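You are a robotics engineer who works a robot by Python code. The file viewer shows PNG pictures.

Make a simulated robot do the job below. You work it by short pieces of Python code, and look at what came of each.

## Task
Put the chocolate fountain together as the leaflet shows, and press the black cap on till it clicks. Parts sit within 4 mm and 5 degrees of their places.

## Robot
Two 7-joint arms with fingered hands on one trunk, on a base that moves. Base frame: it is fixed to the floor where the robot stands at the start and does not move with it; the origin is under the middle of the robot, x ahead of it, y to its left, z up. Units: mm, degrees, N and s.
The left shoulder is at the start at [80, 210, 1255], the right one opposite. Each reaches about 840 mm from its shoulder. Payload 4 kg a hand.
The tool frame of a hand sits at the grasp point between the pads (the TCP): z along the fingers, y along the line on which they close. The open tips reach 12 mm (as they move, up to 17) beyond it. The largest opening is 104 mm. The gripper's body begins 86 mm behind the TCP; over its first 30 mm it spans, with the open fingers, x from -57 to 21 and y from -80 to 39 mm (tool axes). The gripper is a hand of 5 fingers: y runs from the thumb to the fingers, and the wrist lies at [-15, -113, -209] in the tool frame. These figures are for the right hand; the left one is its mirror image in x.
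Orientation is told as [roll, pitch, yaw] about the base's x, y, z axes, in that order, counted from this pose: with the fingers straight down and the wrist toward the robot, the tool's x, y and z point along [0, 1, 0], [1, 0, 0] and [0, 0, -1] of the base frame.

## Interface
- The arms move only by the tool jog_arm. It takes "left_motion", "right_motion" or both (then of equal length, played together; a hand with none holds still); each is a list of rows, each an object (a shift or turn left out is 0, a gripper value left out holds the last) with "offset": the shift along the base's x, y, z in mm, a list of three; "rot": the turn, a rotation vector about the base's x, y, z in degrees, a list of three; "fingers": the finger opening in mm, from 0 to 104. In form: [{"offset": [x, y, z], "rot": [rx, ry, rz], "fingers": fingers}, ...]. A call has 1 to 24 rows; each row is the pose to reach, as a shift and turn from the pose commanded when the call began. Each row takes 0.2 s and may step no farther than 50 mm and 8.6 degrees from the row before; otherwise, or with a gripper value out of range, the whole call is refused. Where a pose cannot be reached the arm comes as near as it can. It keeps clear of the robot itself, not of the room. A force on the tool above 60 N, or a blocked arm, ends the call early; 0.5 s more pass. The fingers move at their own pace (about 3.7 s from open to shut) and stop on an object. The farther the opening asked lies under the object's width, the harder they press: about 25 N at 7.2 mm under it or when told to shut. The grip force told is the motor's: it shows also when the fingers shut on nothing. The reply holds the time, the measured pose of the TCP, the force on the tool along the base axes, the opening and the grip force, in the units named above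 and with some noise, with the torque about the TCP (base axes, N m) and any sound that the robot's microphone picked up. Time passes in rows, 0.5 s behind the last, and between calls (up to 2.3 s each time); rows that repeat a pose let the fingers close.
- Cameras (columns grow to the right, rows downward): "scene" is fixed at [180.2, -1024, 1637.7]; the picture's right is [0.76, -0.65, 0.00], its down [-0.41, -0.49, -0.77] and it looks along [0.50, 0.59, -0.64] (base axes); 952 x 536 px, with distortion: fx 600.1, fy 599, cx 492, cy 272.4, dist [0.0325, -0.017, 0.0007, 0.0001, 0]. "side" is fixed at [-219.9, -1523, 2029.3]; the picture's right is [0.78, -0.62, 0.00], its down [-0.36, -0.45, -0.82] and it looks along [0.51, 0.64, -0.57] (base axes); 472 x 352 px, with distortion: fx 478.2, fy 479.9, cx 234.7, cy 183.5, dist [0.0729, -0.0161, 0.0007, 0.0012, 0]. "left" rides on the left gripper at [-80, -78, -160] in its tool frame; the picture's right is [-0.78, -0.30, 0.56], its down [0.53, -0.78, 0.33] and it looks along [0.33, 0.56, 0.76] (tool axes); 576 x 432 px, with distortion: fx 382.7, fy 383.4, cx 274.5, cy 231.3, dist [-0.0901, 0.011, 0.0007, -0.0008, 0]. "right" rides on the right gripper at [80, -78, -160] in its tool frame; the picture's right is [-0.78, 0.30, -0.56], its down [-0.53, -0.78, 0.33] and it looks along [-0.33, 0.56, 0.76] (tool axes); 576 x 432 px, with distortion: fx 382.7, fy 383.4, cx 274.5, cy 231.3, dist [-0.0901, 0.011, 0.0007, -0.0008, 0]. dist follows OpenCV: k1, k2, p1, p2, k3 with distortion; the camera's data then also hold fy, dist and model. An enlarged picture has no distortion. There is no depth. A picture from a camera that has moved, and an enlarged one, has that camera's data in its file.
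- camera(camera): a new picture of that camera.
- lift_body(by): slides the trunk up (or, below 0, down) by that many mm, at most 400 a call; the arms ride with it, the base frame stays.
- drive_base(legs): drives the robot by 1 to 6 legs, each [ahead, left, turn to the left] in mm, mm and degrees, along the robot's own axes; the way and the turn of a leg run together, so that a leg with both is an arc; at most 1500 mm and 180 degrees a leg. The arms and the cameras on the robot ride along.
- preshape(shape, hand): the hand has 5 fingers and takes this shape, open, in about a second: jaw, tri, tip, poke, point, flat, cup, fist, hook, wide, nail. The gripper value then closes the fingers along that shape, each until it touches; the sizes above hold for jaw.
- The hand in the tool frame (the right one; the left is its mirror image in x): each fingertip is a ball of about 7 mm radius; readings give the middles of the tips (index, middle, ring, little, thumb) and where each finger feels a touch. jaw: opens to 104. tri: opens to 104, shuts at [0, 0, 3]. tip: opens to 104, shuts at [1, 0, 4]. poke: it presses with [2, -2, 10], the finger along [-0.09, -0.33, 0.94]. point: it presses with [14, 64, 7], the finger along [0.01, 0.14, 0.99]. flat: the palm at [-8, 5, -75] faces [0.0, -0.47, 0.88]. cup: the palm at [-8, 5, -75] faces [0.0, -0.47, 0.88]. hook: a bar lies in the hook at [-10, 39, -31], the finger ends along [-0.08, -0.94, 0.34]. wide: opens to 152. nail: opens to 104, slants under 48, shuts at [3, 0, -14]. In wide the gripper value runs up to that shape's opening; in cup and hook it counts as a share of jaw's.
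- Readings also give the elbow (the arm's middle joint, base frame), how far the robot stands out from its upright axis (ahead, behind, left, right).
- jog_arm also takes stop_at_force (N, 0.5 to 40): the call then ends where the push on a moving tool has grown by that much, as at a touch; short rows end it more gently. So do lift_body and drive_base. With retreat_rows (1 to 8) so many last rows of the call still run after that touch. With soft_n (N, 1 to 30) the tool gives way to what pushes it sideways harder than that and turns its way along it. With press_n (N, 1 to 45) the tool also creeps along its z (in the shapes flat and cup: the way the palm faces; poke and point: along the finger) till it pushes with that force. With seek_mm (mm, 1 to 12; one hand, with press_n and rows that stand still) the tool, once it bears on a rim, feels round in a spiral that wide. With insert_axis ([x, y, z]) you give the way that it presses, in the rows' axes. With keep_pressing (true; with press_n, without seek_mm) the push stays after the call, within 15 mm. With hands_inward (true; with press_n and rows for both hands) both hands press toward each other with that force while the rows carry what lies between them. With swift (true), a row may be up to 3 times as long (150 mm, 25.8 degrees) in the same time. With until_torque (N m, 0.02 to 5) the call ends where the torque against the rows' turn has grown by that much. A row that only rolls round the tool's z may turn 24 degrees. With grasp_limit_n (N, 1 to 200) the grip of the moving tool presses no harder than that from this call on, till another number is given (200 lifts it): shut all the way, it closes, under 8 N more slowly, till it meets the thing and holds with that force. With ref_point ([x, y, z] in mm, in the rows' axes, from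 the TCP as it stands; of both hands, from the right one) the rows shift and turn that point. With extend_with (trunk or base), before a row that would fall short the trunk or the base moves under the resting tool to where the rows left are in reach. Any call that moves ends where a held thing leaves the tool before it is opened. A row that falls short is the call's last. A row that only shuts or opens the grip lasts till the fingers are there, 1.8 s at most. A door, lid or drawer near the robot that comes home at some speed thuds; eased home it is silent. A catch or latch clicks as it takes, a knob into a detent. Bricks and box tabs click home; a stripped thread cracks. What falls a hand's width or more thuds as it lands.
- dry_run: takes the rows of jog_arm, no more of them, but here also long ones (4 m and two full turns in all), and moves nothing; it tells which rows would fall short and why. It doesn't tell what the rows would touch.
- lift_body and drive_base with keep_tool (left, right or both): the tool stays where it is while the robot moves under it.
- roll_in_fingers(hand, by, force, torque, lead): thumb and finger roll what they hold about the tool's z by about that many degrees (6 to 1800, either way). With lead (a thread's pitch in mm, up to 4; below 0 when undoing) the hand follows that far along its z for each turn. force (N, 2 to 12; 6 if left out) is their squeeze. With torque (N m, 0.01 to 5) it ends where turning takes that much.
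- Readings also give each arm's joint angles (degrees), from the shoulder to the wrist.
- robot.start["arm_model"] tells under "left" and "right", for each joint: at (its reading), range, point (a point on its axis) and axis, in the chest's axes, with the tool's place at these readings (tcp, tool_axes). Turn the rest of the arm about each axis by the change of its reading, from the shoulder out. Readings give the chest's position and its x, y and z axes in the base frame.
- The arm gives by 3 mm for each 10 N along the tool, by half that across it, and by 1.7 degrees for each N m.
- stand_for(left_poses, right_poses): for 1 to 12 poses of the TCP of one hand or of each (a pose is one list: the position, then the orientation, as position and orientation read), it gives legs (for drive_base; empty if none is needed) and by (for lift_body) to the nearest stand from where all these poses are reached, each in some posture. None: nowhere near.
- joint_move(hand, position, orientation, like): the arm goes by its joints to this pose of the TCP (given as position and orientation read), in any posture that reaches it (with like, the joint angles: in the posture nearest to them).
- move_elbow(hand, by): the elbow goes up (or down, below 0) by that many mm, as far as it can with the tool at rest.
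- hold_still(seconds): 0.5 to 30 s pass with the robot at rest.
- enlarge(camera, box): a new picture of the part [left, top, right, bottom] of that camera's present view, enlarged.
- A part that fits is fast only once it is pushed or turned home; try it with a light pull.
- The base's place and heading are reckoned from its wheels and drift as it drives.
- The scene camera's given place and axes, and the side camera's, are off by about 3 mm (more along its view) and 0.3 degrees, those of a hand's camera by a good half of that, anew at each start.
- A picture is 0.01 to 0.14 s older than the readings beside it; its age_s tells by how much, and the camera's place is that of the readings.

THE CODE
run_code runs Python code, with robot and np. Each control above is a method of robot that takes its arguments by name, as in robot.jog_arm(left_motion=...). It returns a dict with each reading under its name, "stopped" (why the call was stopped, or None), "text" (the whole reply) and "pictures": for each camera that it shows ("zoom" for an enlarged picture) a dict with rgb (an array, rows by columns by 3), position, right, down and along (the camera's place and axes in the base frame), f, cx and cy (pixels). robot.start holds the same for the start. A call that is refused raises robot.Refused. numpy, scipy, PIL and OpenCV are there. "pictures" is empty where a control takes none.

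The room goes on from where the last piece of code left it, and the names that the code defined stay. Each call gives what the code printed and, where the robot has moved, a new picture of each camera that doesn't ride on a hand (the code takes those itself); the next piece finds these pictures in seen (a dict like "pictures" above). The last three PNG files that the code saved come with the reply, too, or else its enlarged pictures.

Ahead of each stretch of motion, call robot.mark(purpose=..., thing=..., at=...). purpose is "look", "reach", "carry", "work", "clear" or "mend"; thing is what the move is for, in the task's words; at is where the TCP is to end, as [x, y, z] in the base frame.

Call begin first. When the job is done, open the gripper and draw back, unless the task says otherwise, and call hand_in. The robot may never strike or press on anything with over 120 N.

Request:
begin()

```text
The code runs in /workdir/runs/start0.
time: 0.0
left_position: [502.1, -49.6, 1267.9]
left_orientation: [0.0, 0.1, 0.0]
left_wrist_force: [-0.5, 0.1, 0.0]
left_torque: [-0.03, -0.01, 0.01]
left_finger_gap: 103.7
left_grip_force: 0.1
left_shape: jaw
left_fingertips: [[-5.4, 58.5, 3.6], [10.9, 58.7, 4.0], [28.5, 60.2, -0.3], [42.3, 57.5, -18.4], [-0.1, -58.5, 1.8]]
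left_joint angles: [-0.6, 104.6, -60.0, 75.8, 58.7, -111.0, 64.3]
left_elbow: [373.4, 226.2, 1319.6]
right_position: [328.5, -474.2, 1170.2]
right_orientation: [0.1, 0.1, 0.0]
right_wrist_force: [0.4, -1.2, -0.2]
right_torque: [-0.03, 0.02, -0.02]
right_finger_gap: 103.9
right_grip_force: 0.0
right_shape: jaw
right_fingertips: [[5.9, 58.3, 2.6], [-11.2, 58.2, 3.2], [-27.9, 59.3, -0.2], [-43.2, 57.1, -18.9], [-0.3, -58.5, 2.6]]
right_joint angles: [88.5, 65.2, -28.2, 105.3, 74.3, -115.3, -6.6]
right_elbow: [77.7, -475.4, 1112.3]
trunk travel left (down, up): [-630.0, 210.0]
robot x, y, heading: [-0.1, -3.2, 0.3]
stands out: [578.0, 270.0, 291.0, 542.0]
chest position: [2.7, -2.6, 1254.3]
chest axes: [[1.0, 0.0, -0.0022], [0.0, 1.0, 0.0015], [0.0022, -0.0015, 1.0]]
at 0 s; pictures: scene, side
```

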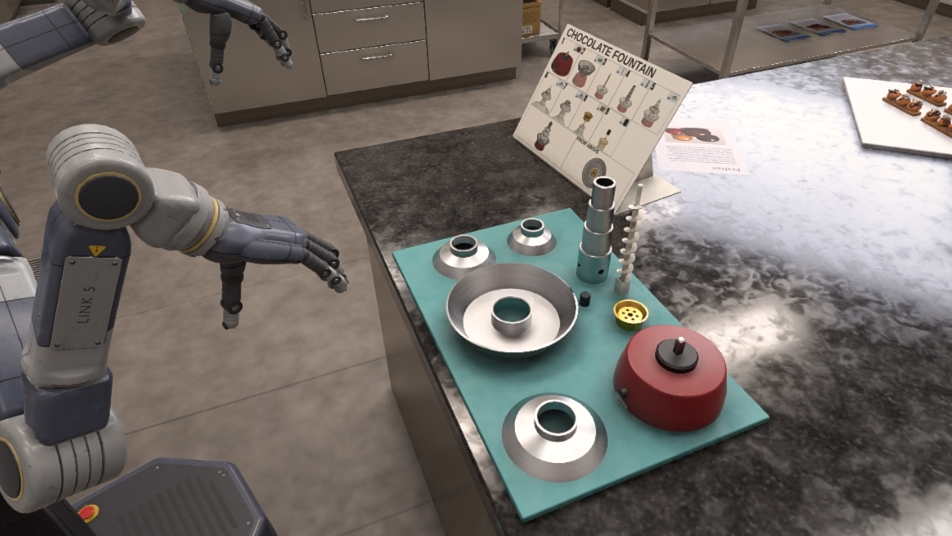

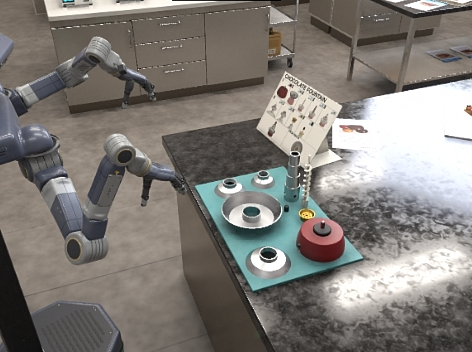

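```python
from PIL import Image
import cv2
print(robot.start.keys())
print(robot.start['arm_model'])
def save(p,name):
    Image.fromarray(np.asarray(p['rgb']).astype(np.uint8)).save(name)
r=robot.enlarge(camera='scene',box=[505,15,705,215]); z=r['pictures']['zoom']; print(r['text']); print({k:v for k,v in z.items() if k!='rgb'}, z['rgb'].shape)
save(z,'a.png')
r=robot.enlarge(camera='scene',box=[535,25,635,105]); z=r['pictures']['zoom'];save(z,'b.png')
r=robot.enlarge(camera='scene',box=[590,55,690,135]); z=r['pictures']['zoom'];save(z,'c.png')
```

```text
dict_keys(['stopped', 'text', 'time', 'left_position', 'left_orientation', 'left_wrist_force', 'left_torque', 'left_finger_gap', 'left_grip_force', 'left_shape', 'left_fingertips', 'left_joint angles', 'left_elbow', 'right_position', 'right_orientation', 'right_wrist_force', 'right_torque', 'right_finger_gap', 'right_grip_force', 'right_shape', 'right_fingertips', 'right_joint angles', 'right_elbow', 'trunk travel left (down, up)', 'robot x, y, heading', 'stands out', 'chest position', 'chest axes', 'pictures', 'arm_model'])
{'left': {'at': [-0.58, 104.6, -60.02, 75.81, 58.73, -111.05, 64.3], 'range': [[-107.0, 107.0], [-66.0, 124.0], [-147.0, 147.0], [2.0, 147.0], [-164.0, 164.0], [-115.0, 115.0], [-172.0, 172.0]], 'point': [[77.1, 212.0, 69.9], [77.2, 211.9, -0.1], [164.3, 211.1, 22.8], [370.1, 226.4, 66.5], [360.8, 141.7, 115.1], [382.3, -29.7, 223.6], [424.6, -29.8, 167.8]], 'axis': [[-0.0022, 0.0015, 1.0], [-0.0101, -0.9999, 0.0015], [-0.9671, 0.0094, -0.2543], [0.2152, -0.5031, -0.837], [-0.1054, 0.8401, -0.5321], [-0.7181, -0.4344, -0.5436], [-0.6041, 0.0014, 0.7969]], 'slides': [False, False, False, False, False, False, False], 'tcp': [496.3, -45.1, 14.7], 'tool_axes': [[0.0001, 1.0, -0.0017], [1.0, -0.0001,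 0.0029], [0.0029, -0.0017, -1.0]]}, 'right': {'at': [88.5, 65.24, -28.2, 105.32, 74.3, -115.33, -6.64], 'range': [[-107.0, 107.0], [-66.0, 124.0], [-147.0, 147.0], [2.0, 147.0], [-164.0, 164.0], [-115.0, 115.0], [-172.0, 172.0]], 'point': [[77.1, -208.0, 70.6], [77.2, -208.1, 0.6], [79.4, -289.8, -37.0], [75.0, -473.5, -140.6], [115.8, -464.0, -52.0], [209.0, -484.9, 128.3], [251.3, -485.0, 72.5]], 'axis': [[0.0022, -0.0015, -1.0], [-0.9997, -0.0261, -0.0022], [0.0247, -0.9084, -0.4173], [-0.8768, -0.2202, 0.4275], [0.4567, -0.1028, 0.8837], [-0.0921, -0.9934, -0.0679], [0.6044, -0.0016, -0.7967]], 'slides': [False, False, False, False, False, False, False], 'tcp': [323.2, -470.3, -80.6], 'tool_axes': [[0.0001, 1.0, -0.002], [1.0, -0.0001, 0.0032], [0.0032, -0.002, -1.0]]}}
2.69 times; it has an f, cx and cy of its own
{'position': array([  180.2, -1024. ,  1637.7]), 'right': array([ 0.7637, -0.6456,  0.    ]), 'down': array([-0.4117, -0.487 , -0.7703]), 'along': array([ 0.4973,  0.5883, -0.6377]), 'f': 1615.8, 'cx': 173.0, 'cy': 691.1, 'age_s': 0.037} (537, 952, 3)
at 0 s; pictures: a.png, b.png, c.png
```

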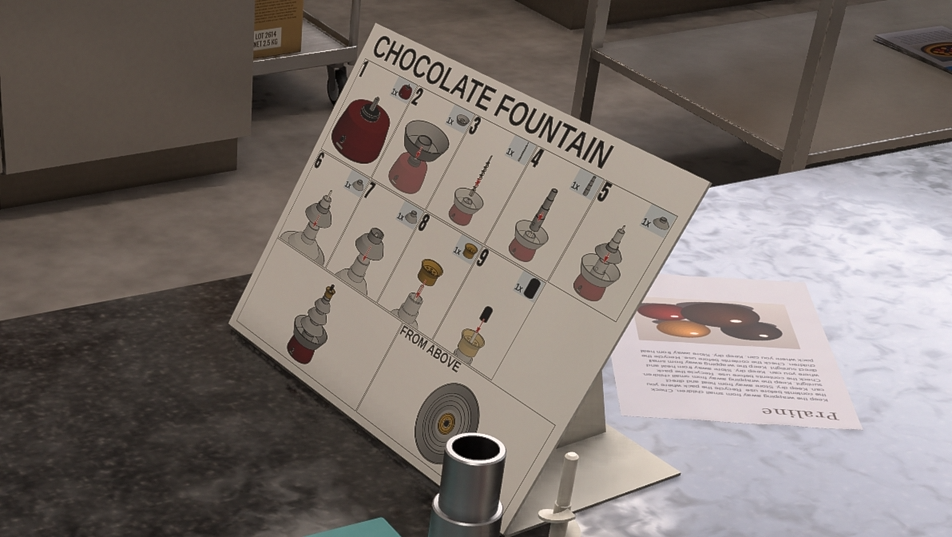

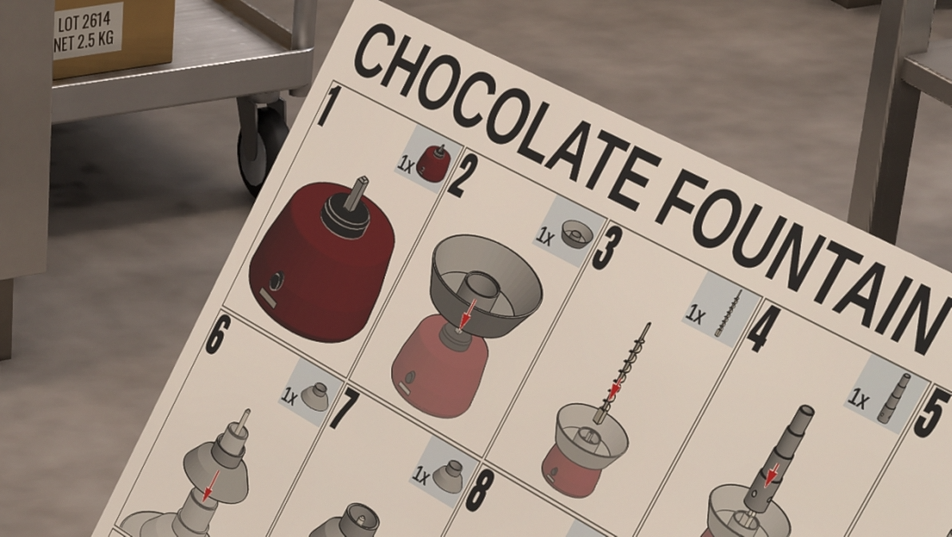

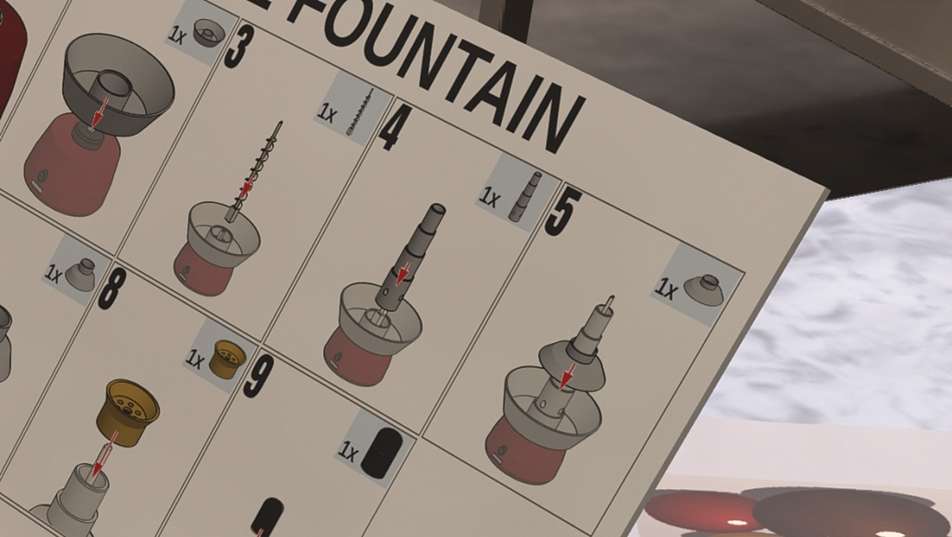

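```python
def zoom(cam,box,name=None):
    r=robot.enlarge(camera=cam,box=list(box)); z=r['pictures']['zoom']
    if name: save(z,name)
    return z
z=zoom('scene',[520,75,620,155],'a.png')
z=zoom('scene',[560,105,650,195],'b.png')
z=zoom('scene',[400,170,780,520],'c.png')
```

```text
at 0 s; pictures: a.png, b.png, c.png
```

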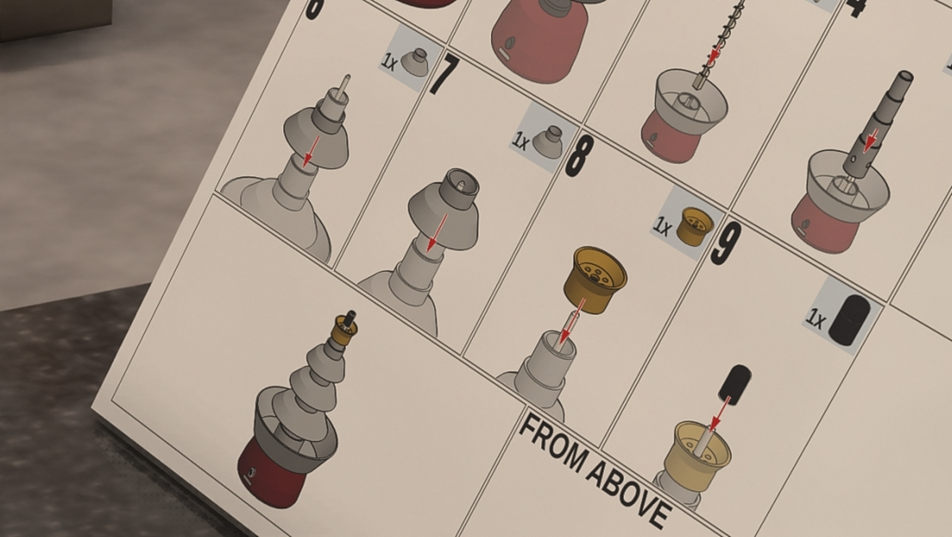

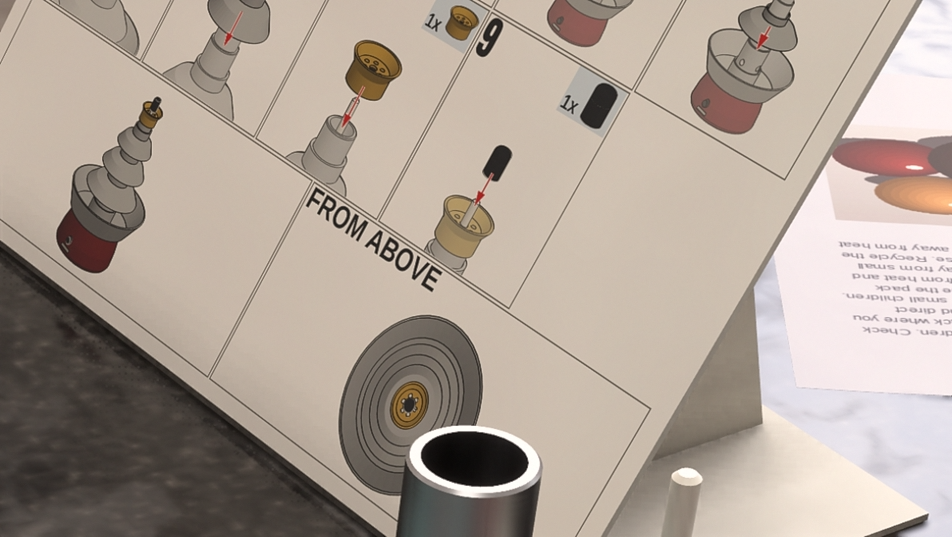

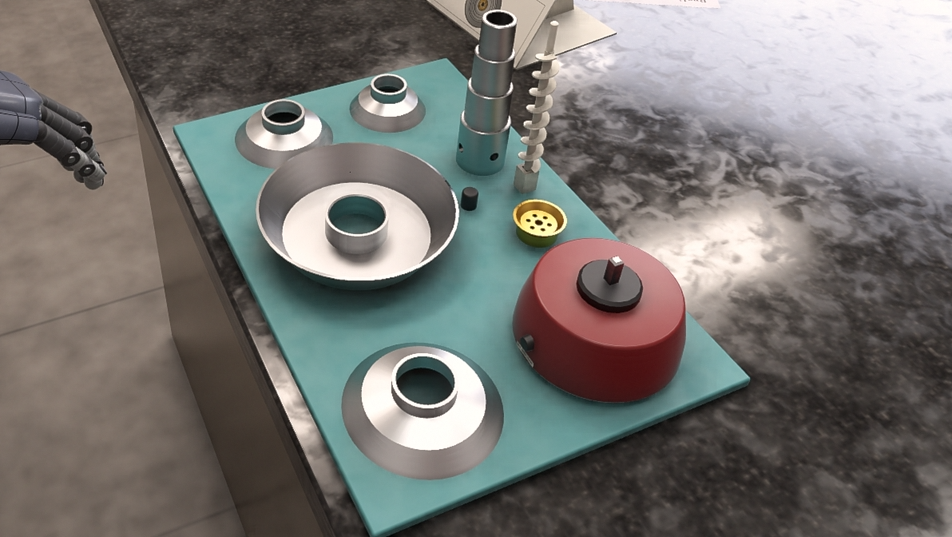

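```python
Z={}
Z['base']=zoom('scene',[600,315,740,440],'a.png')
Z['bowl']=zoom('scene',[440,255,590,365],'b.png')
Z['tower']=zoom('scene',[560,170,670,335],'c.png')
for k,z in Z.items(): print(k,z['f'],z['cx'],z['cy'])
```

```text
base 2578.2 -285.1 -182.0
bowl 2923.9 364.0 85.0
tower 1950.2 77.0 332.9
at 0 s; pictures: a.png, b.png, c.png
```

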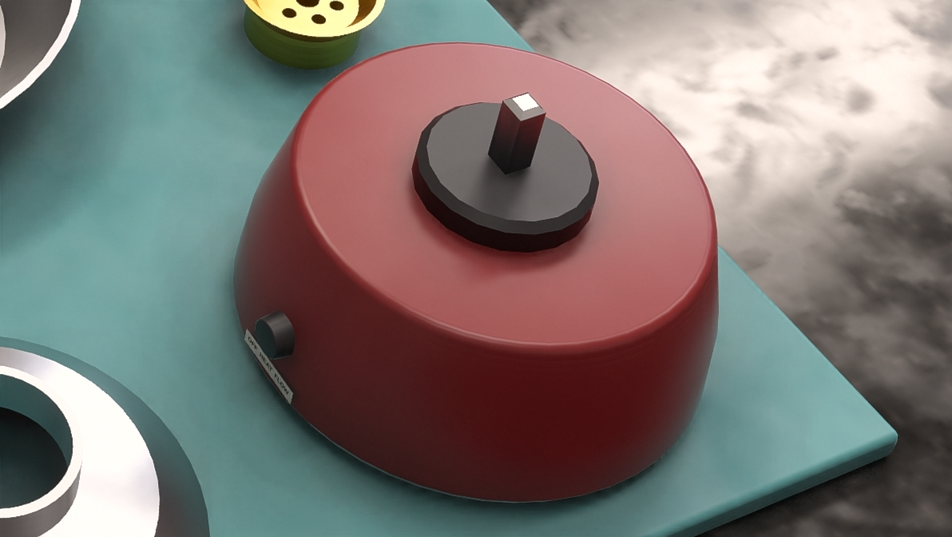

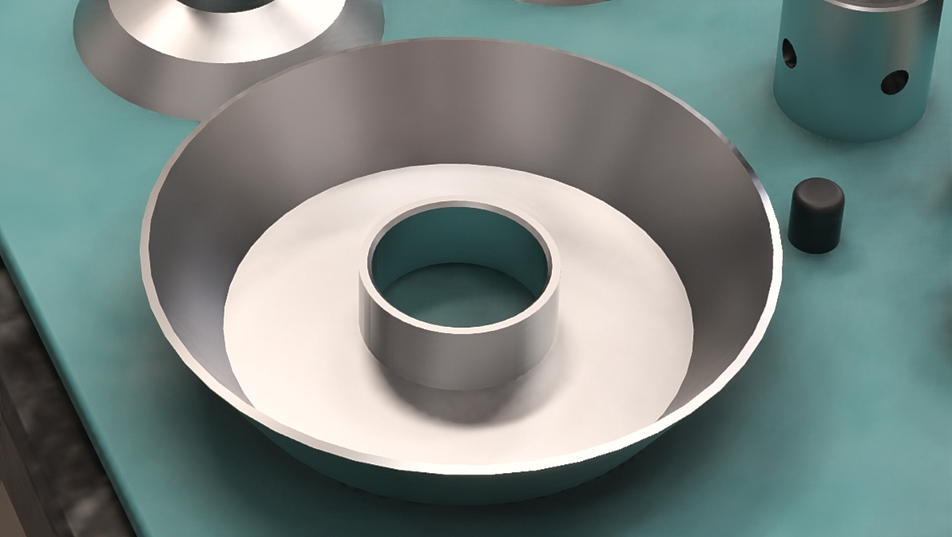

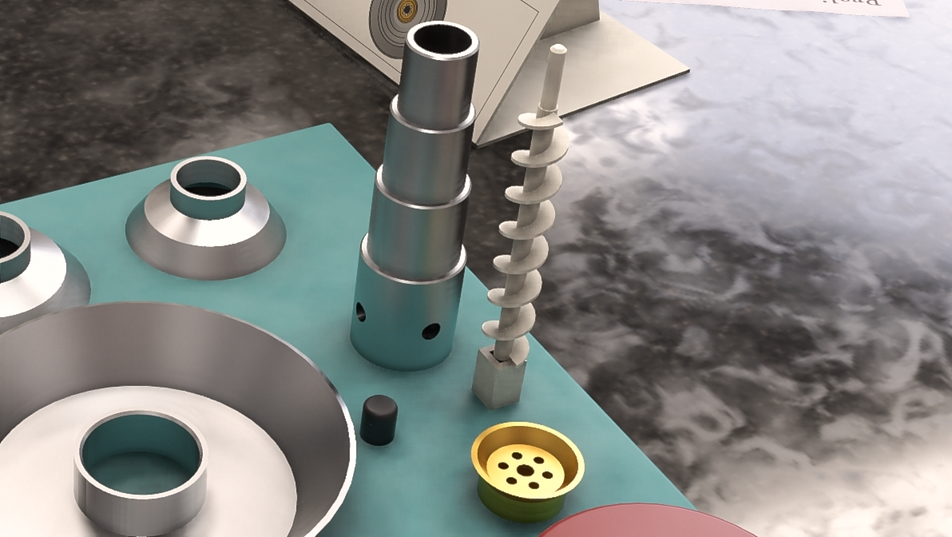

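```python
P={}
for c in ['left','right','side','scene']:
    r=robot.camera(camera=c); P[c]=r['pictures'][c]; print(c,{k:v for k,v in P[c].items() if k!='rgb'})
save(P['left'],'a.png'); save(P['right'],'b.png')
z=zoom('side',[185,140,375,300],'c.png')
```

```text
left {'position': array([ 424.1, -129.6, 1429. ]), 'right': array([-0.2966, -0.7755, -0.5574]), 'down': array([-0.7784,  0.5344, -0.3294]), 'along': array([ 0.5533,  0.3362, -0.7621]), 'f': 382.7, 'cx': 274.5, 'cy': 231.3, 'fy': 383.4, 'dist': array([-0.0901,  0.011 ,  0.0007, -0.0008,  0.    ]), 'model': 'radial', 'age_s': 0.051}
right {'position': array([ 251.9, -393.2, 1331.7]), 'right': array([ 0.297 , -0.7765,  0.5557]), 'down': array([-0.7767, -0.5349, -0.3325]), 'along': array([ 0.5555, -0.3329, -0.762 ]), 'f': 382.7, 'cx': 274.5, 'cy': 231.3, 'fy': 383.4, 'dist': array([-0.0901,  0.011 ,  0.0007, -0.0008,  0.    ]), 'model': 'radial', 'age_s': 0.035}
side {'position': array([ -219.9, -1523. ,  2029.3]), 'right': array([ 0.783, -0.622,  0.   ]), 'down': array([-0.356 , -0.4481, -0.82  ]), 'along': array([ 0.5101,  0.6421, -0.5723]), 'f': 478.2, 'cx': 234.7, 'cy': 183.5, 'fy': 479.9, 'dist': array([ 0.0729, -0.0161,  0.0007,  0.0012,  0.    ]), 'model': 'radial', 'age_s': 0.028}
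scene {'position': array([  180.2, -1024. ,  1637.7]), 'right': array([ 0.7637, -0.6456,  0.    ]), 'down': array([-0.4117, -0.487 , -0.7703]), 'along': array([ 0.4973,  0.5883, -0.6377]), 'f': 600.1, 'cx': 492.0, 'cy': 272.4, 'fy': 599.0, 'dist': array([ 0.0325, -0.017 ,  0.0007,  0.0001,  0.    ]), 'model': 'radial', 'age_s': 0.037}
at 0 s; pictures: a.png, b.png, c.png
```

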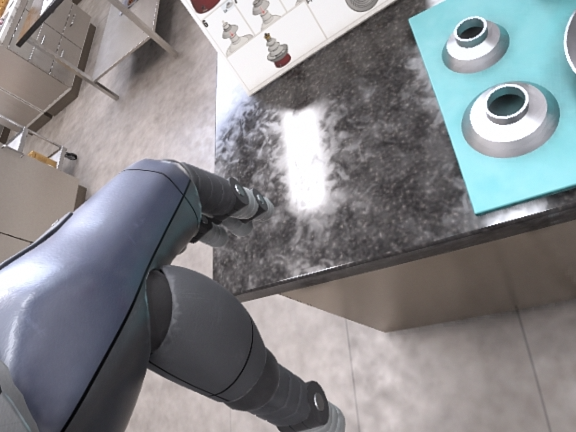

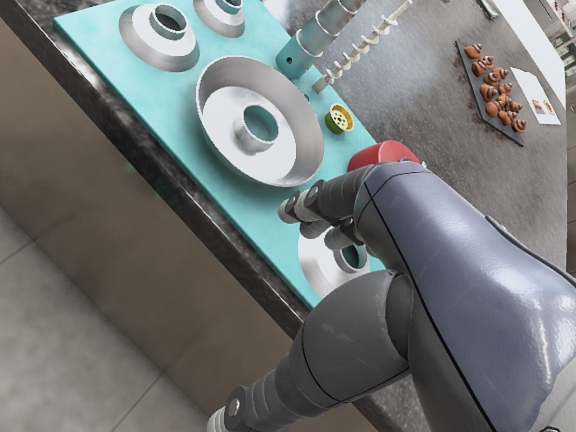

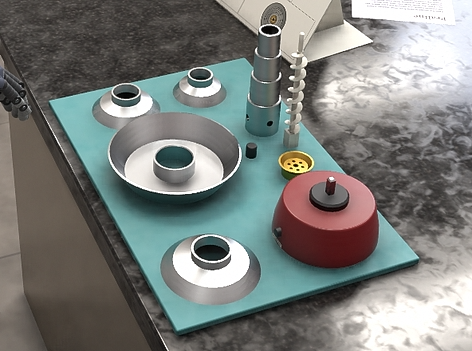

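```python
Z['r_tower']=zoom('right',[270,0,420,110],'a.png')
Z['r_bowl']=zoom('right',[185,45,365,195],'b.png')
Z['r_tiers']=zoom('right',[40,0,260,110],'c.png')
for k,z in Z.items(): print(k,z['f'],z['cx'],z['cy'],z['rgb'].shape)
```

```text
base 2578.2 -285.1 -182.0 (537, 952, 3)
bowl 2923.9 364.0 85.0 (537, 952, 3)
tower 1950.2 77.0 332.9 (537, 952, 3)
r_tower 1380.5 19.8 876.1 (435, 576, 3)
r_bowl 1073.6 286.1 536.9 (435, 576, 3)
r_tiers 930.2 611.3 621.1 (435, 576, 3)
at 0 s; pictures: a.png, b.png, c.png
```

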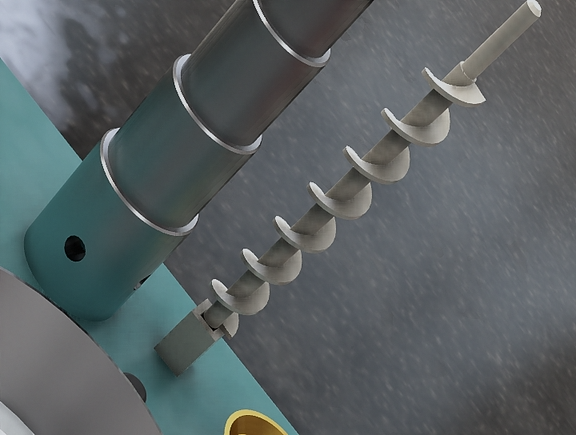

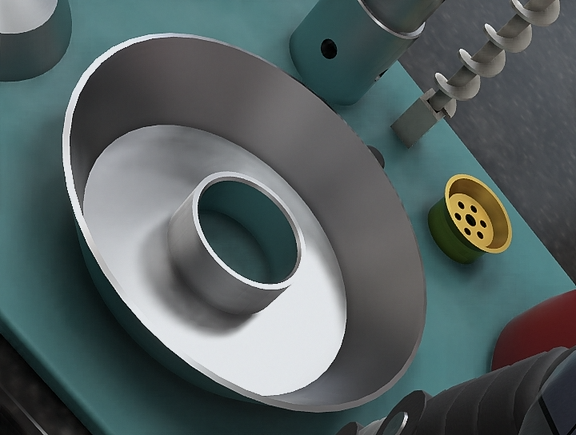

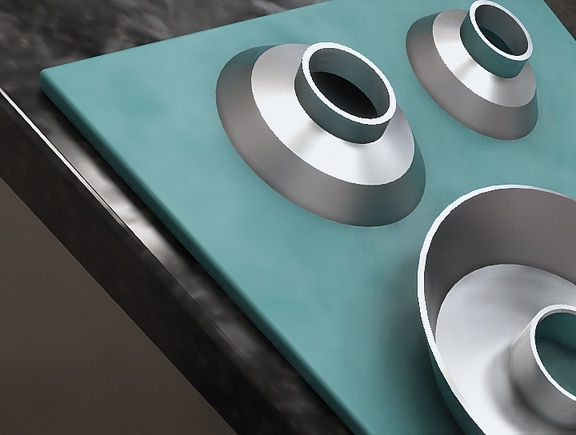

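```python
from scipy.optimize import least_squares, minimize
from scipy.spatial.transform import Rotation as Rot
from scipy import ndimage as ndi
def camR(p): 
    R=np.array([p['right'],p['down'],p['along']],float)
    u,s,vt=np.linalg.svd(R); return u@vt
def proj(p,X):
    X=np.atleast_2d(np.array(X,float)); c=(X-np.array(p['position']))@camR(p).T
    x=c[:,0]/c[:,2]; y=c[:,1]/c[:,2]
    if 'dist' in p and p['dist'] is not None:
        k1,k2,p1,p2,k3=p['dist']; r2=x*x+y*y; s=1+k1*r2+k2*r2**2+k3*r2**3
        x,y=x*s+2*p1*x*y+p2*(r2+2*x*x), y*s+p1*(r2+2*y*y)+2*p2*x*y
    return np.stack([p['cx']+p['f']*x,p['cy']+p.get('fy',p['f'])*y],1)
def ray(p,uv):
    x=(uv[0]-p['cx'])/p['f']; y=(uv[1]-p['cy'])/p.get('fy',p['f'])
    if 'dist' in p and p['dist'] is not None:
        q=cv2.undistortPoints(np.array([[[x,y]]],float),np.eye(3),np.array(p['dist'],float))[0,0]; x,y=q
    d=camR(p).T@np.array([x,y,1.]); return np.array(p['position'],float),d/np.linalg.norm(d)
def onz(p,uv,z):
    o,d=ray(p,uv); return o+d*(z-o[2])/d[2]
def tri(*obs):
    A=np.zeros((3,3));b=np.zeros(3);rs=[]
    for p,uv in obs:
        o,d=ray(p,uv);M=np.eye(3)-np.outer(d,d);A+=M;b+=M@o;rs.append((M,o))
    X=np.linalg.solve(A,b); return X.round(1),[round(float(np.linalg.norm(M@(X-o))),1) for M,o in rs]
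np.set_printoptions(suppress=True,precision=2,linewidth=160)
print('auger tip',tri((Z['tower'],(558.5,47)),(Z['r_tower'],(534,8))))
print('crown hole',tri((Z['tower'],(525,470)),(Z['r_bowl'],(471,220.5))))
print('bowl hub',tri((Z['bowl'],(459.5,266)),(Z['r_bowl'],(249,230))))
print('mat corner',tri((P['scene'],(393,252)),(Z['r_tiers'],(42,71)),(P['left'],(476,212))))
print('mat corner2',tri((Z['tower'],(330,124)),(P['left'],(409,18))))
print('small tier',tri((Z['tower'],(208.5,177)),(Z['r_tiers'],(501,30)),(P['left'],(471,27))))
print('mid tier',tri((P['scene'],(463.5,243)),(Z['r_tiers'],(349,83)),(P['left'],(507.5,100))))
```

```text
auger tip (array([ 886.6, -550.4, 1141.3]), [0.3, 0.3])
crown hole (array([ 837.2, -610. ,  932.7]), [0.8, 0.8])
bowl hub (array([ 684. , -479.8,  944.1]), [0.9, 0.9])
mat corner (array([ 635.7, -183.3,  915.4]), [0.4, 1.3, 1.2])
mat corner2 (array([1013.9, -300.2,  916.9]), [1.5, 1.5])
small tier (array([ 867.3, -334.5,  958.1]), [0.8, 1.5, 1.7])
mid tier (array([ 726.5, -294.1,  957.7]), [0.9, 1.6, 1.4])
at 0 s; pictures: none, as the robot has not moved
```

```python
SZ={'scene':(952,536),'side':(472,352),'left':(576,432),'right':(576,432)}
def zoom_at(cam,X,k=6,name=None,p=None):
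    if p is None: p=robot.camera(camera=cam)['pictures'][cam]
    u,v=proj(p,X)[0]; W,H=SZ[cam]; w,h=W/k/2,H/k/2
    u=min(max(u,w),W-w); v=min(max(v,h),H-h)
    z=zoom(cam,[int(round(u-w)),int(round(v-h)),int(round(u+w)),int(round(v+h))],name); z['cam']=cam; return z
print(onz(Z['base'],(524,102),1020),onz(Z['tower'],(497,392),915))
Z['pin']=zoom('scene',[600,310,759,399],'a.png')
Z['foot']=zoom('scene',[540,252,699,341],'b.png')
Z['big']=zoom('scene',[470,388,640,484],'c.png')
```

```text
[ 771.45 -740.15 1020.  ] [ 890.05 -548.99  915.  ]
at 0 s; pictures: a.png, b.png, c.png
```

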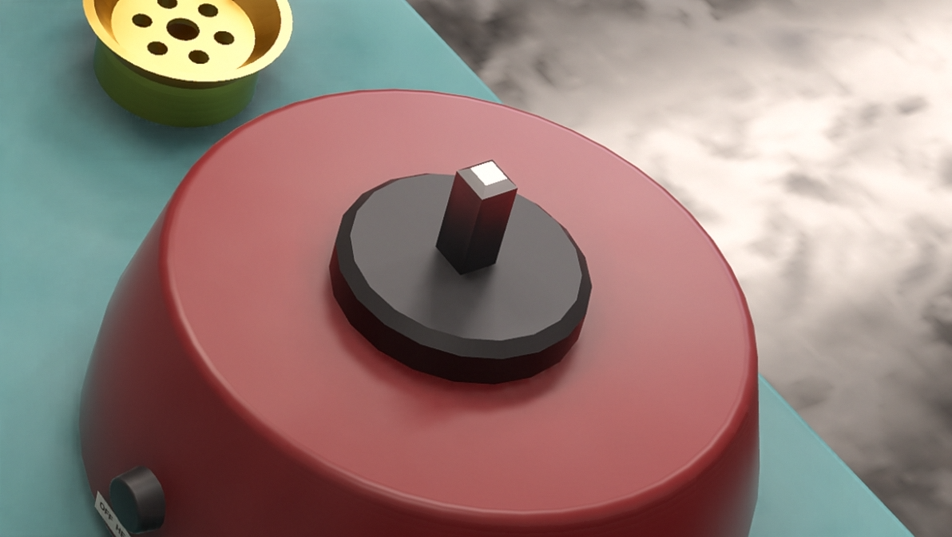

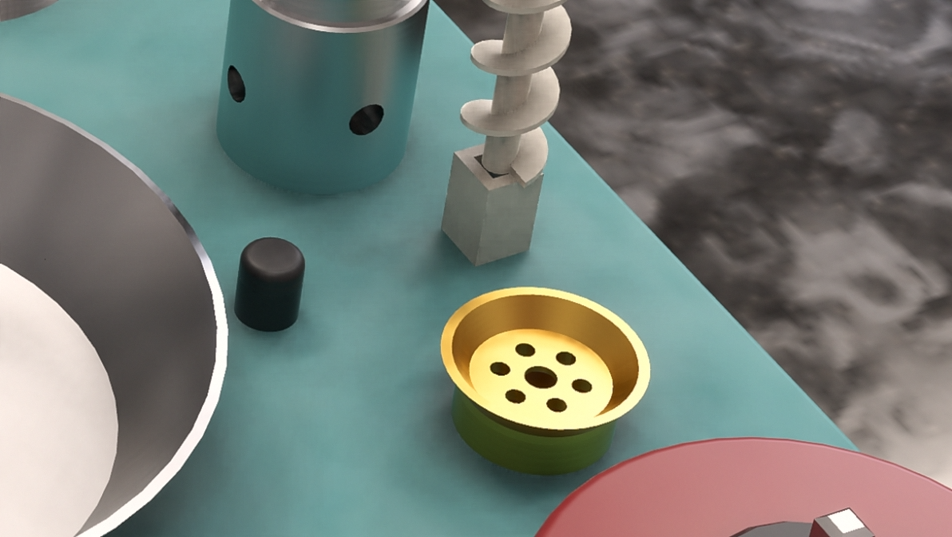

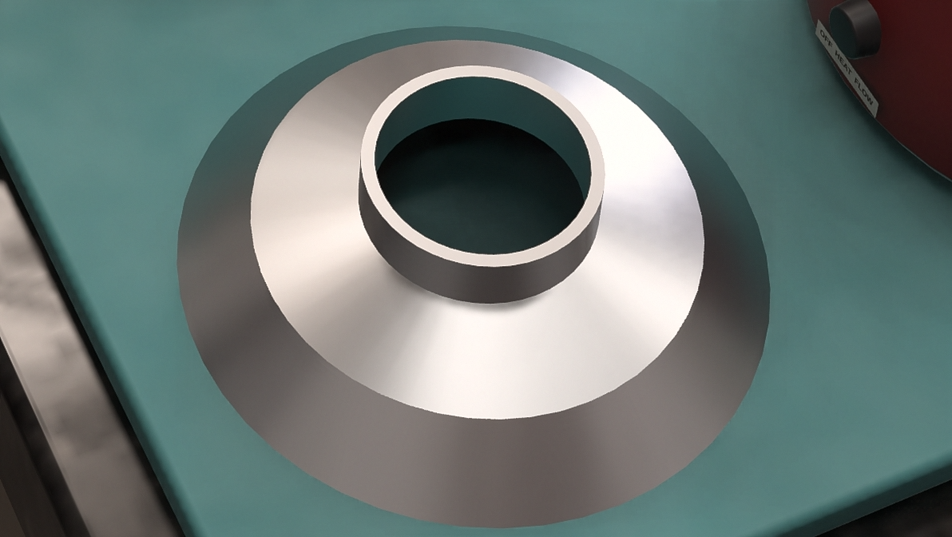

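```python
ZM=915.5
def fitpart(circs,x0,y0,fixz={0:ZM}):
    # circs: list of (name,z0,r0,[(pic,[pts])...])
    def res(v):
        out=[]
        for i,(n,z0,r0,obs) in enumerate(circs):
            z=v[2+2*i]; r=v[3+2*i]
            if i in fixz: out.append((z-fixz[i])*10)
            for p,pts in obs:
                for uv in pts:
                    X=onz(p,uv,z); out.append(np.hypot(X[0]-v[0],X[1]-v[1])-r)
        return out
    v0=[x0,y0]+[a for c in circs for a in c[1:3]]
    s=least_squares(res,v0); v=s.x
    print('axis',v[:2],'rms',np.sqrt(np.mean(s.fun**2)).round(2))
    for i,c in enumerate(circs): print('   ',c[0],'z %.1f (h %.1f) dia %.1f'%(v[2+2*i],v[2+2*i]-ZM,2*v[3+2*i]))
    return v
print('big tier')
b=Z['big']
fitpart([('bottom',915,68,[(b,[(177,258),(770,295),(497,528),(450,26),(250,430),(700,448),(680,114)])]),
 ('knee',935,50,[(b,[(250,212),(704,243),(497,419),(460,40)])]),
 ('top outer',960,26,[(b,[(360,158),(605,174),(492,267),(473,65)])]),
 ('top inner',960,23,[(b,[(374,158),(591,173),(492,255),(473,76)])]),
 ('neck bottom',945,26,[(b,[(359,200),(490,303),(600,220),(400,273)])])],600,-700)
print('base')
b=Z['base'];c=Z['pin']
fitpart([('bottom',915,78,[(b,[(234,280),(520,502),(400,478),(310,420),(620,483),(670,447)])]),
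 ('top',990,66,[(c,[(390,90),(163,235),(530,528),(755,370),(300,444),(650,181)])]),
 ('boss top',1000,24,[(c,[(350,234),(582,275),(466,340),(394,315),(364,202),(560,317)])]),
 ('boss chamf',998,26,[(c,[(334,243),(591,287),(467,357),(387,328),(568,333),(344,212)])]),
 ('boss bottom',990,26,[(c,[(330,275),(462,382),(497,383),(382,353),(560,360)])]),
 ],790,-730)
print('bowl')
b=Z['bowl'];r=Z['r_bowl']
fitpart([('hub top outer',944,30,[(b,[(359,266),(560,267),(460,334),(459,199)]),]),
 ('hub top inner',944,28,[(b,[(367,266),(552,266),(460,328),(459,203)])]),
 ('rim outer',960,100,[(b,[(140,255),(783,255),(465,475),(455,37),(200,122),(250,412),(700,402)])]),
 ('floor',918,70,[(b,[(223,325),(693,332),(455,164),(254,407),(658,420)])]),
 ('hub bottom',918,30,[(b,[(360,322),(460,390),(558,325),(400,374)])]),
 ('bottom',915,70,[(b,[(460,505),(360,487),(560,489)])]),
 ],684,-480,fixz={0:944.1})
print('crown')
b=Z['foot']
fitpart([('bottom',915,20,[(b,[(453,415),(540,474),(600,455),(480,455)])]),
 ('rim outer',944,27,[(b,[(441,346),(650,371),(530,287),(560,431)])]),
 ('rim inner',944,24,[(b,[(454,347),(637,369),(530,295),(560,422)])]),
 ('hole',933,4,[(b,[(524,376),(557,379),(539,366),(543,388)])]),
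 ('floor',933,18,[(b,[(469,368),(613,385),(530,329)])]),
 ],837,-610)
print('cap')
fitpart([('bottom',915,8,[(b,[(236,308),(268,330),(298,313),(247,324),(288,324)])]),
 ('top',935,8,[(b,[(240,262),(305,262),(272,238)])])],800,-540)
print('tower')
t=Z['tower']
fitpart([('bottom',915,25,[(b,[(217,130),(320,194),(400,165),(250,174)])]),
 ('s1',975,25,[(t,[(361,250),(467,257),(418,283),(380,273)])]),
 ('s2',1025,22,[(t,[(376,178),(471,184),(425,208),(392,200)])]),
 ('s3',1075,19,[(t,[(391,107),(475,113),(435,133),(405,126)])]),
 ('top',1115,16,[(t,[(406,38),(480,42),(443,20),(444,59)])]),
 ('top in',1115,13,[(t,[(413,38),(473,41),(443,24),(444,54)])]),
 ],870,-480)
for uv in [(442,230),(476,265),(528,251)]: print('auger foot',onz(b,uv,ZM))
for z in (940,943,946): print(z,[onz(b,uv,z) for uv in [(454,153),(489,189),(543,174)]])
```

```text
big tier
axis [ 577.59 -690.57] rms 0.26
    bottom z 915.5 (h 0.0) dia 149.5
    knee z 932.5 (h 17.0) dia 113.2
    top outer z 955.5 (h 40.0) dia 60.2
    top inner z 955.4 (h 39.9) dia 53.3
    neck bottom z 940.8 (h 25.3) dia 60.0
base
axis [ 771.17 -740.77] rms 0.77
    bottom z 915.5 (h 0.0) dia 163.9
    top z 979.2 (h 63.7) dia 139.4
    boss top z 991.5 (h 76.0) dia 54.4
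    boss chamf z 989.2 (h 73.7) dia 60.3
    boss bottom z 980.1 (h 64.6) dia 59.7
bowl
axis [ 683.37 -480.1 ] rms 0.38
    hub top outer z 944.1 (h 28.6) dia 68.9
    hub top inner z 944.5 (h 29.0) dia 63.6
    rim outer z 957.6 (h 42.1) dia 219.5
    floor z 918.1 (h 2.6) dia 165.2
    hub bottom z 918.4 (h 2.9) dia 69.7
    bottom z 907.2 (h -8.3) dia 155.5
crown
axis [ 836.82 -610.29] rms 0.22
    bottom z 915.5 (h 0.0) dia 44.6
    rim outer z 939.7 (h 24.2) dia 58.4
    rim inner z 939.7 (h 24.2) dia 51.3
    hole z 932.0 (h 16.5) dia 9.1
    floor z 931.9 (h 16.4) dia 40.1
cap
axis [-152631.29 -154271.15] rms 2.58
    bottom z 915.5 (h 0.0) dia 434417.4
    top z 1637.7 (h 722.2) dia 432832.7
tower
axis [ 884.01 -482.48] rms 0.23
    bottom z 915.5 (h 0.0) dia 59.4
    s1 z 978.9 (h 63.4) dia 58.8
    s2 z 1026.3 (h 110.8) dia 51.2
    s3 z 1071.8 (h 156.3) dia 44.0
    top z 1115.1 (h 199.6) dia 38.2
    top in z 1115.3 (h 199.8) dia 30.2
auger foot [ 879.63 -539.5   915.5 ]
auger foot [ 875.27 -556.6   915.5 ]
auger foot [ 892.07 -562.55  915.5 ]
940 [array([ 885.41, -535.06,  940.  ]), array([ 880.62, -552.73,  940.  ]), array([ 898.21, -558.62,  940.  ])]
943 [array([ 882.37, -537.16,  943.  ]), array([ 877.61, -554.75,  943.  ]), array([ 895.13, -560.62,  943.  ])]
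946 [array([ 879.34, -539.27,  946.  ]), array([ 874.6 , -556.78,  946.  ]), array([ 892.04, -562.62,  946.  ])]
at 0 s; pictures: none, as the robot has not moved
```

```python
Z['mid']=zoom_at('scene',[790,-314,935],6,'a.png',P['scene'])
Z['tops']=zoom_at('scene',[885,-520,1090],6,'b.png',P['scene'])
def crop(p,box,k,name):
    a=np.asarray(p['rgb']).astype(np.uint8)[box[1]:box[3],box[0]:box[2]]
    Image.fromarray(cv2.resize(a,None,fx=k,fy=k,interpolation=cv2.INTER_CUBIC)).save(name)
crop(Z['pin'],[410,145,550,285],6,'c.png')
b=Z['foot']
fitpart([('bottom',915,8,[(b,[(236,308),(268,330),(298,313),(247,324),(288,324)])])],810,-530)
```

```text
axis [ 813.04 -529.35] rms 0.22
    bottom z 915.5 (h 0.0) dia 18.1
at 0 s; pictures: a.png, b.png, c.png
```

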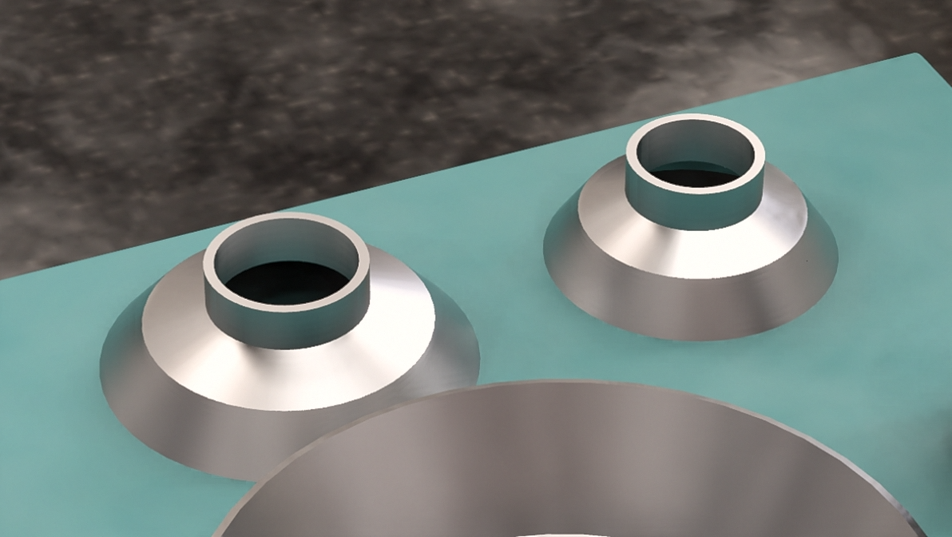

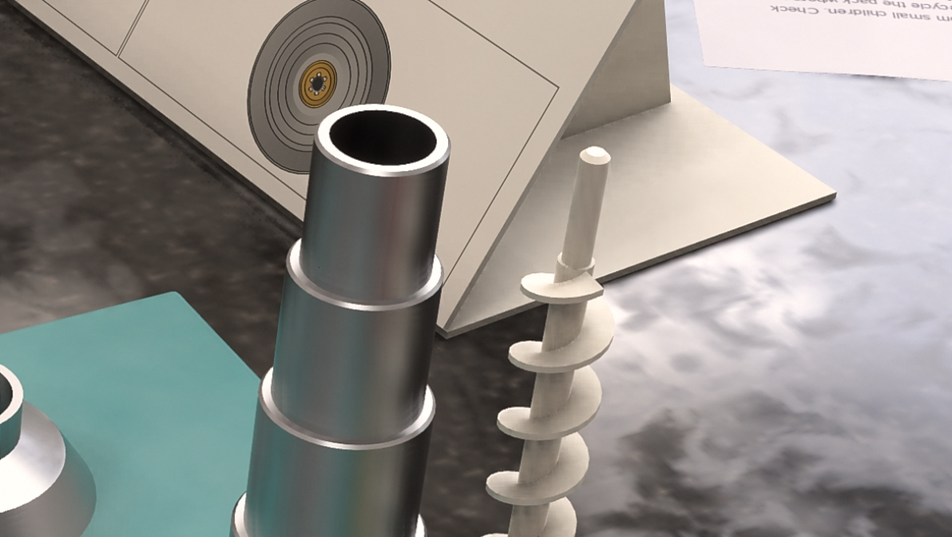

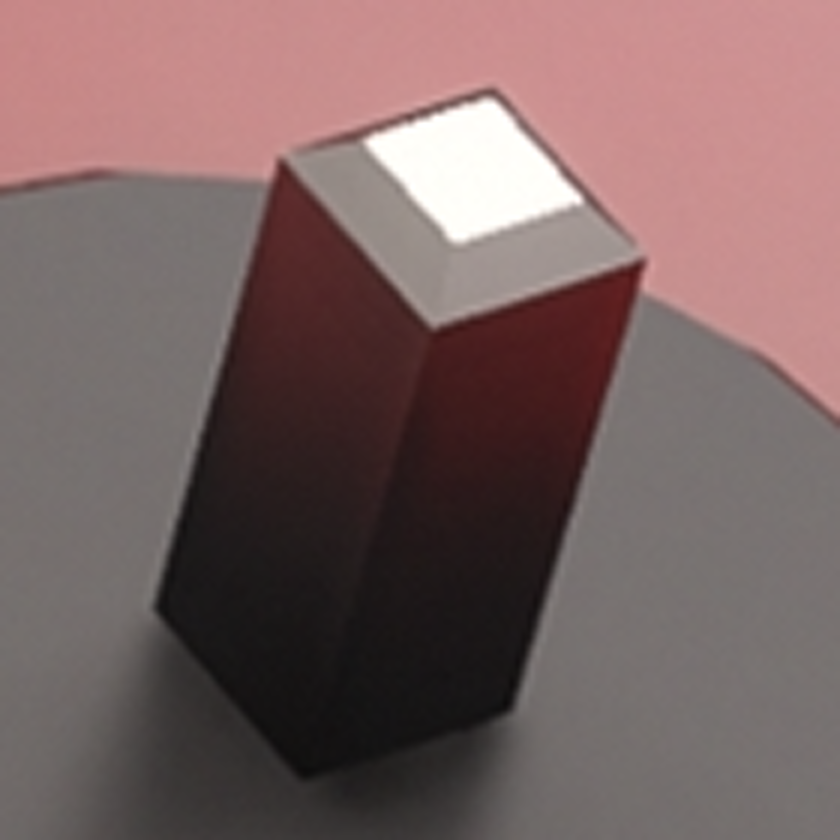

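```python
m=Z['mid']
print('mid');fitpart([('bottom',915,63,[(m,[(99,367),(480,358),(230,478),(150,445),(112,326),(455,300)])]),
 ('knee',935,50,[(m,[(142,320),(436,315),(290,411),(200,389),(390,382)])]),
 ('top outer',960,26,[(m,[(203,262),(370,260),(287,212),(287,311)])]),
 ('top inner',960,23,[(m,[(215,262),(359,260),(287,218),(287,305)])]),
 ('neck bottom',945,26,[(m,[(205,300),(288,350),(370,298),(240,340)])])],726,-294)
print('small');fitpart([('bottom',915,53,[(m,[(543,248),(838,257),(700,341),(600,319),(790,319)])]),
 ('knee',935,40,[(m,[(578,206),(807,213),(700,279),(620,260)])]),
 ('top outer',960,24,[(m,[(626,152),(765,156),(692,114),(698,193)])]),
 ('top inner',960,20,[(m,[(636,152),(755,155),(692,119),(698,187)])]),
 ('neck bottom',945,24,[(m,[(625,188),(696,231),(763,192),(650,221)])])],867,-334)
pin=Z['pin']
def uvc(u,v): return (410+(u+.5)/6-.5,145+(v+.5)/6-.5)
def onaxis(p,uv,xy):
    o,d=ray(p,uv); t=np.dot(np.array(xy)-o[:2],d[:2])/np.dot(d[:2],d[:2]); return o+t*d
bot=[onz(pin,uvc(*q),991.5) for q in [(155,607),(303,779),(514,711)]]; print(bot,(bot[0]+bot[2])/2)
cc=(bot[0]+bot[2])/2
print(onaxis(pin,uvc(462,208),cc[:2]),onaxis(pin,uvc(473,170),cc[:2]))
zt=onaxis(pin,uvc(462,208),cc[:2])[2]
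top=[onz(pin,uvc(*q),zt) for q in [(280,157),(432,330),(646,259),(494,87)]]
for i in range(4):
    d=top[(i+1)%4]-top[i]; print(np.linalg.norm(d).round(1),np.degrees(np.arctan2(d[1],d[0])).round(1))
t=Z['tops']
A=[885.9,-551.0]
for uv in [(595,152),(580,158),(610,160),(576,262),(557,262),(595,265),(521,285),(603,290),(613,325),(509,352)]: print(uv,onaxis(t,uv,A))
print('cap top',onaxis(Z['foot'],(273,255),[813,-529.4]))
crop(Z['foot'],[420,130,570,280],6,'a.png')
crop(Z['foot'],[210,220,330,340],6,'b.png')
Z['r_foot']=zoom_at('right',[870,-560,930],6,'c.png',P['right'])
```

```text
mid
axis [ 728.49 -292.49] rms 0.42
    bottom z 915.5 (h 0.0) dia 123.9
    knee z 932.9 (h 17.4) dia 94.5
    top outer z 955.4 (h 39.9) dia 52.9
    top inner z 955.3 (h 39.8) dia 46.1
    neck bottom z 940.2 (h 24.7) dia 52.9
small
axis [ 868.62 -333.07] rms 0.19
    bottom z 915.5 (h 0.0) dia 99.6
    knee z 932.3 (h 16.8) dia 76.7
    top outer z 955.4 (h 39.9) dia 45.7
    top inner z 955.5 (h 40.0) dia 39.2
    neck bottom z 940.2 (h 24.7) dia 46.1
[array([ 769.03, -733.89,  991.5 ]), array([ 765.89, -743.45,  991.5 ]), array([ 775.39, -746.68,  991.5 ])] [ 772.21 -740.29  991.5 ]
[ 772.19 -740.25 1017.46] [ 772.19 -740.25 1019.61]
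10.1 -108.5
10.1 -17.9
10.1 71.2
10.2 162.1
(595, 152) [ 885.79 -550.84 1141.42]
(580, 158) [ 883.81 -547.91 1139.  ]
(610, 160) [ 888.11 -554.33 1139.68]
(576, 262) [ 885.95 -551.07 1107.  ]
(557, 262) [ 883.17 -546.97 1106.14]
(595, 265) [ 888.75 -555.3  1106.97]
(521, 285) [ 878.35 -540.1  1097.31]
(603, 290) [ 890.54 -558.07 1099.55]
(613, 325) [ 892.87 -561.75 1089.02]
(509, 352) [ 878.27 -539.99 1075.19]
cap top [ 812.91 -529.29  936.8 ]
at 0 s; pictures: a.png, b.png, c.png
```

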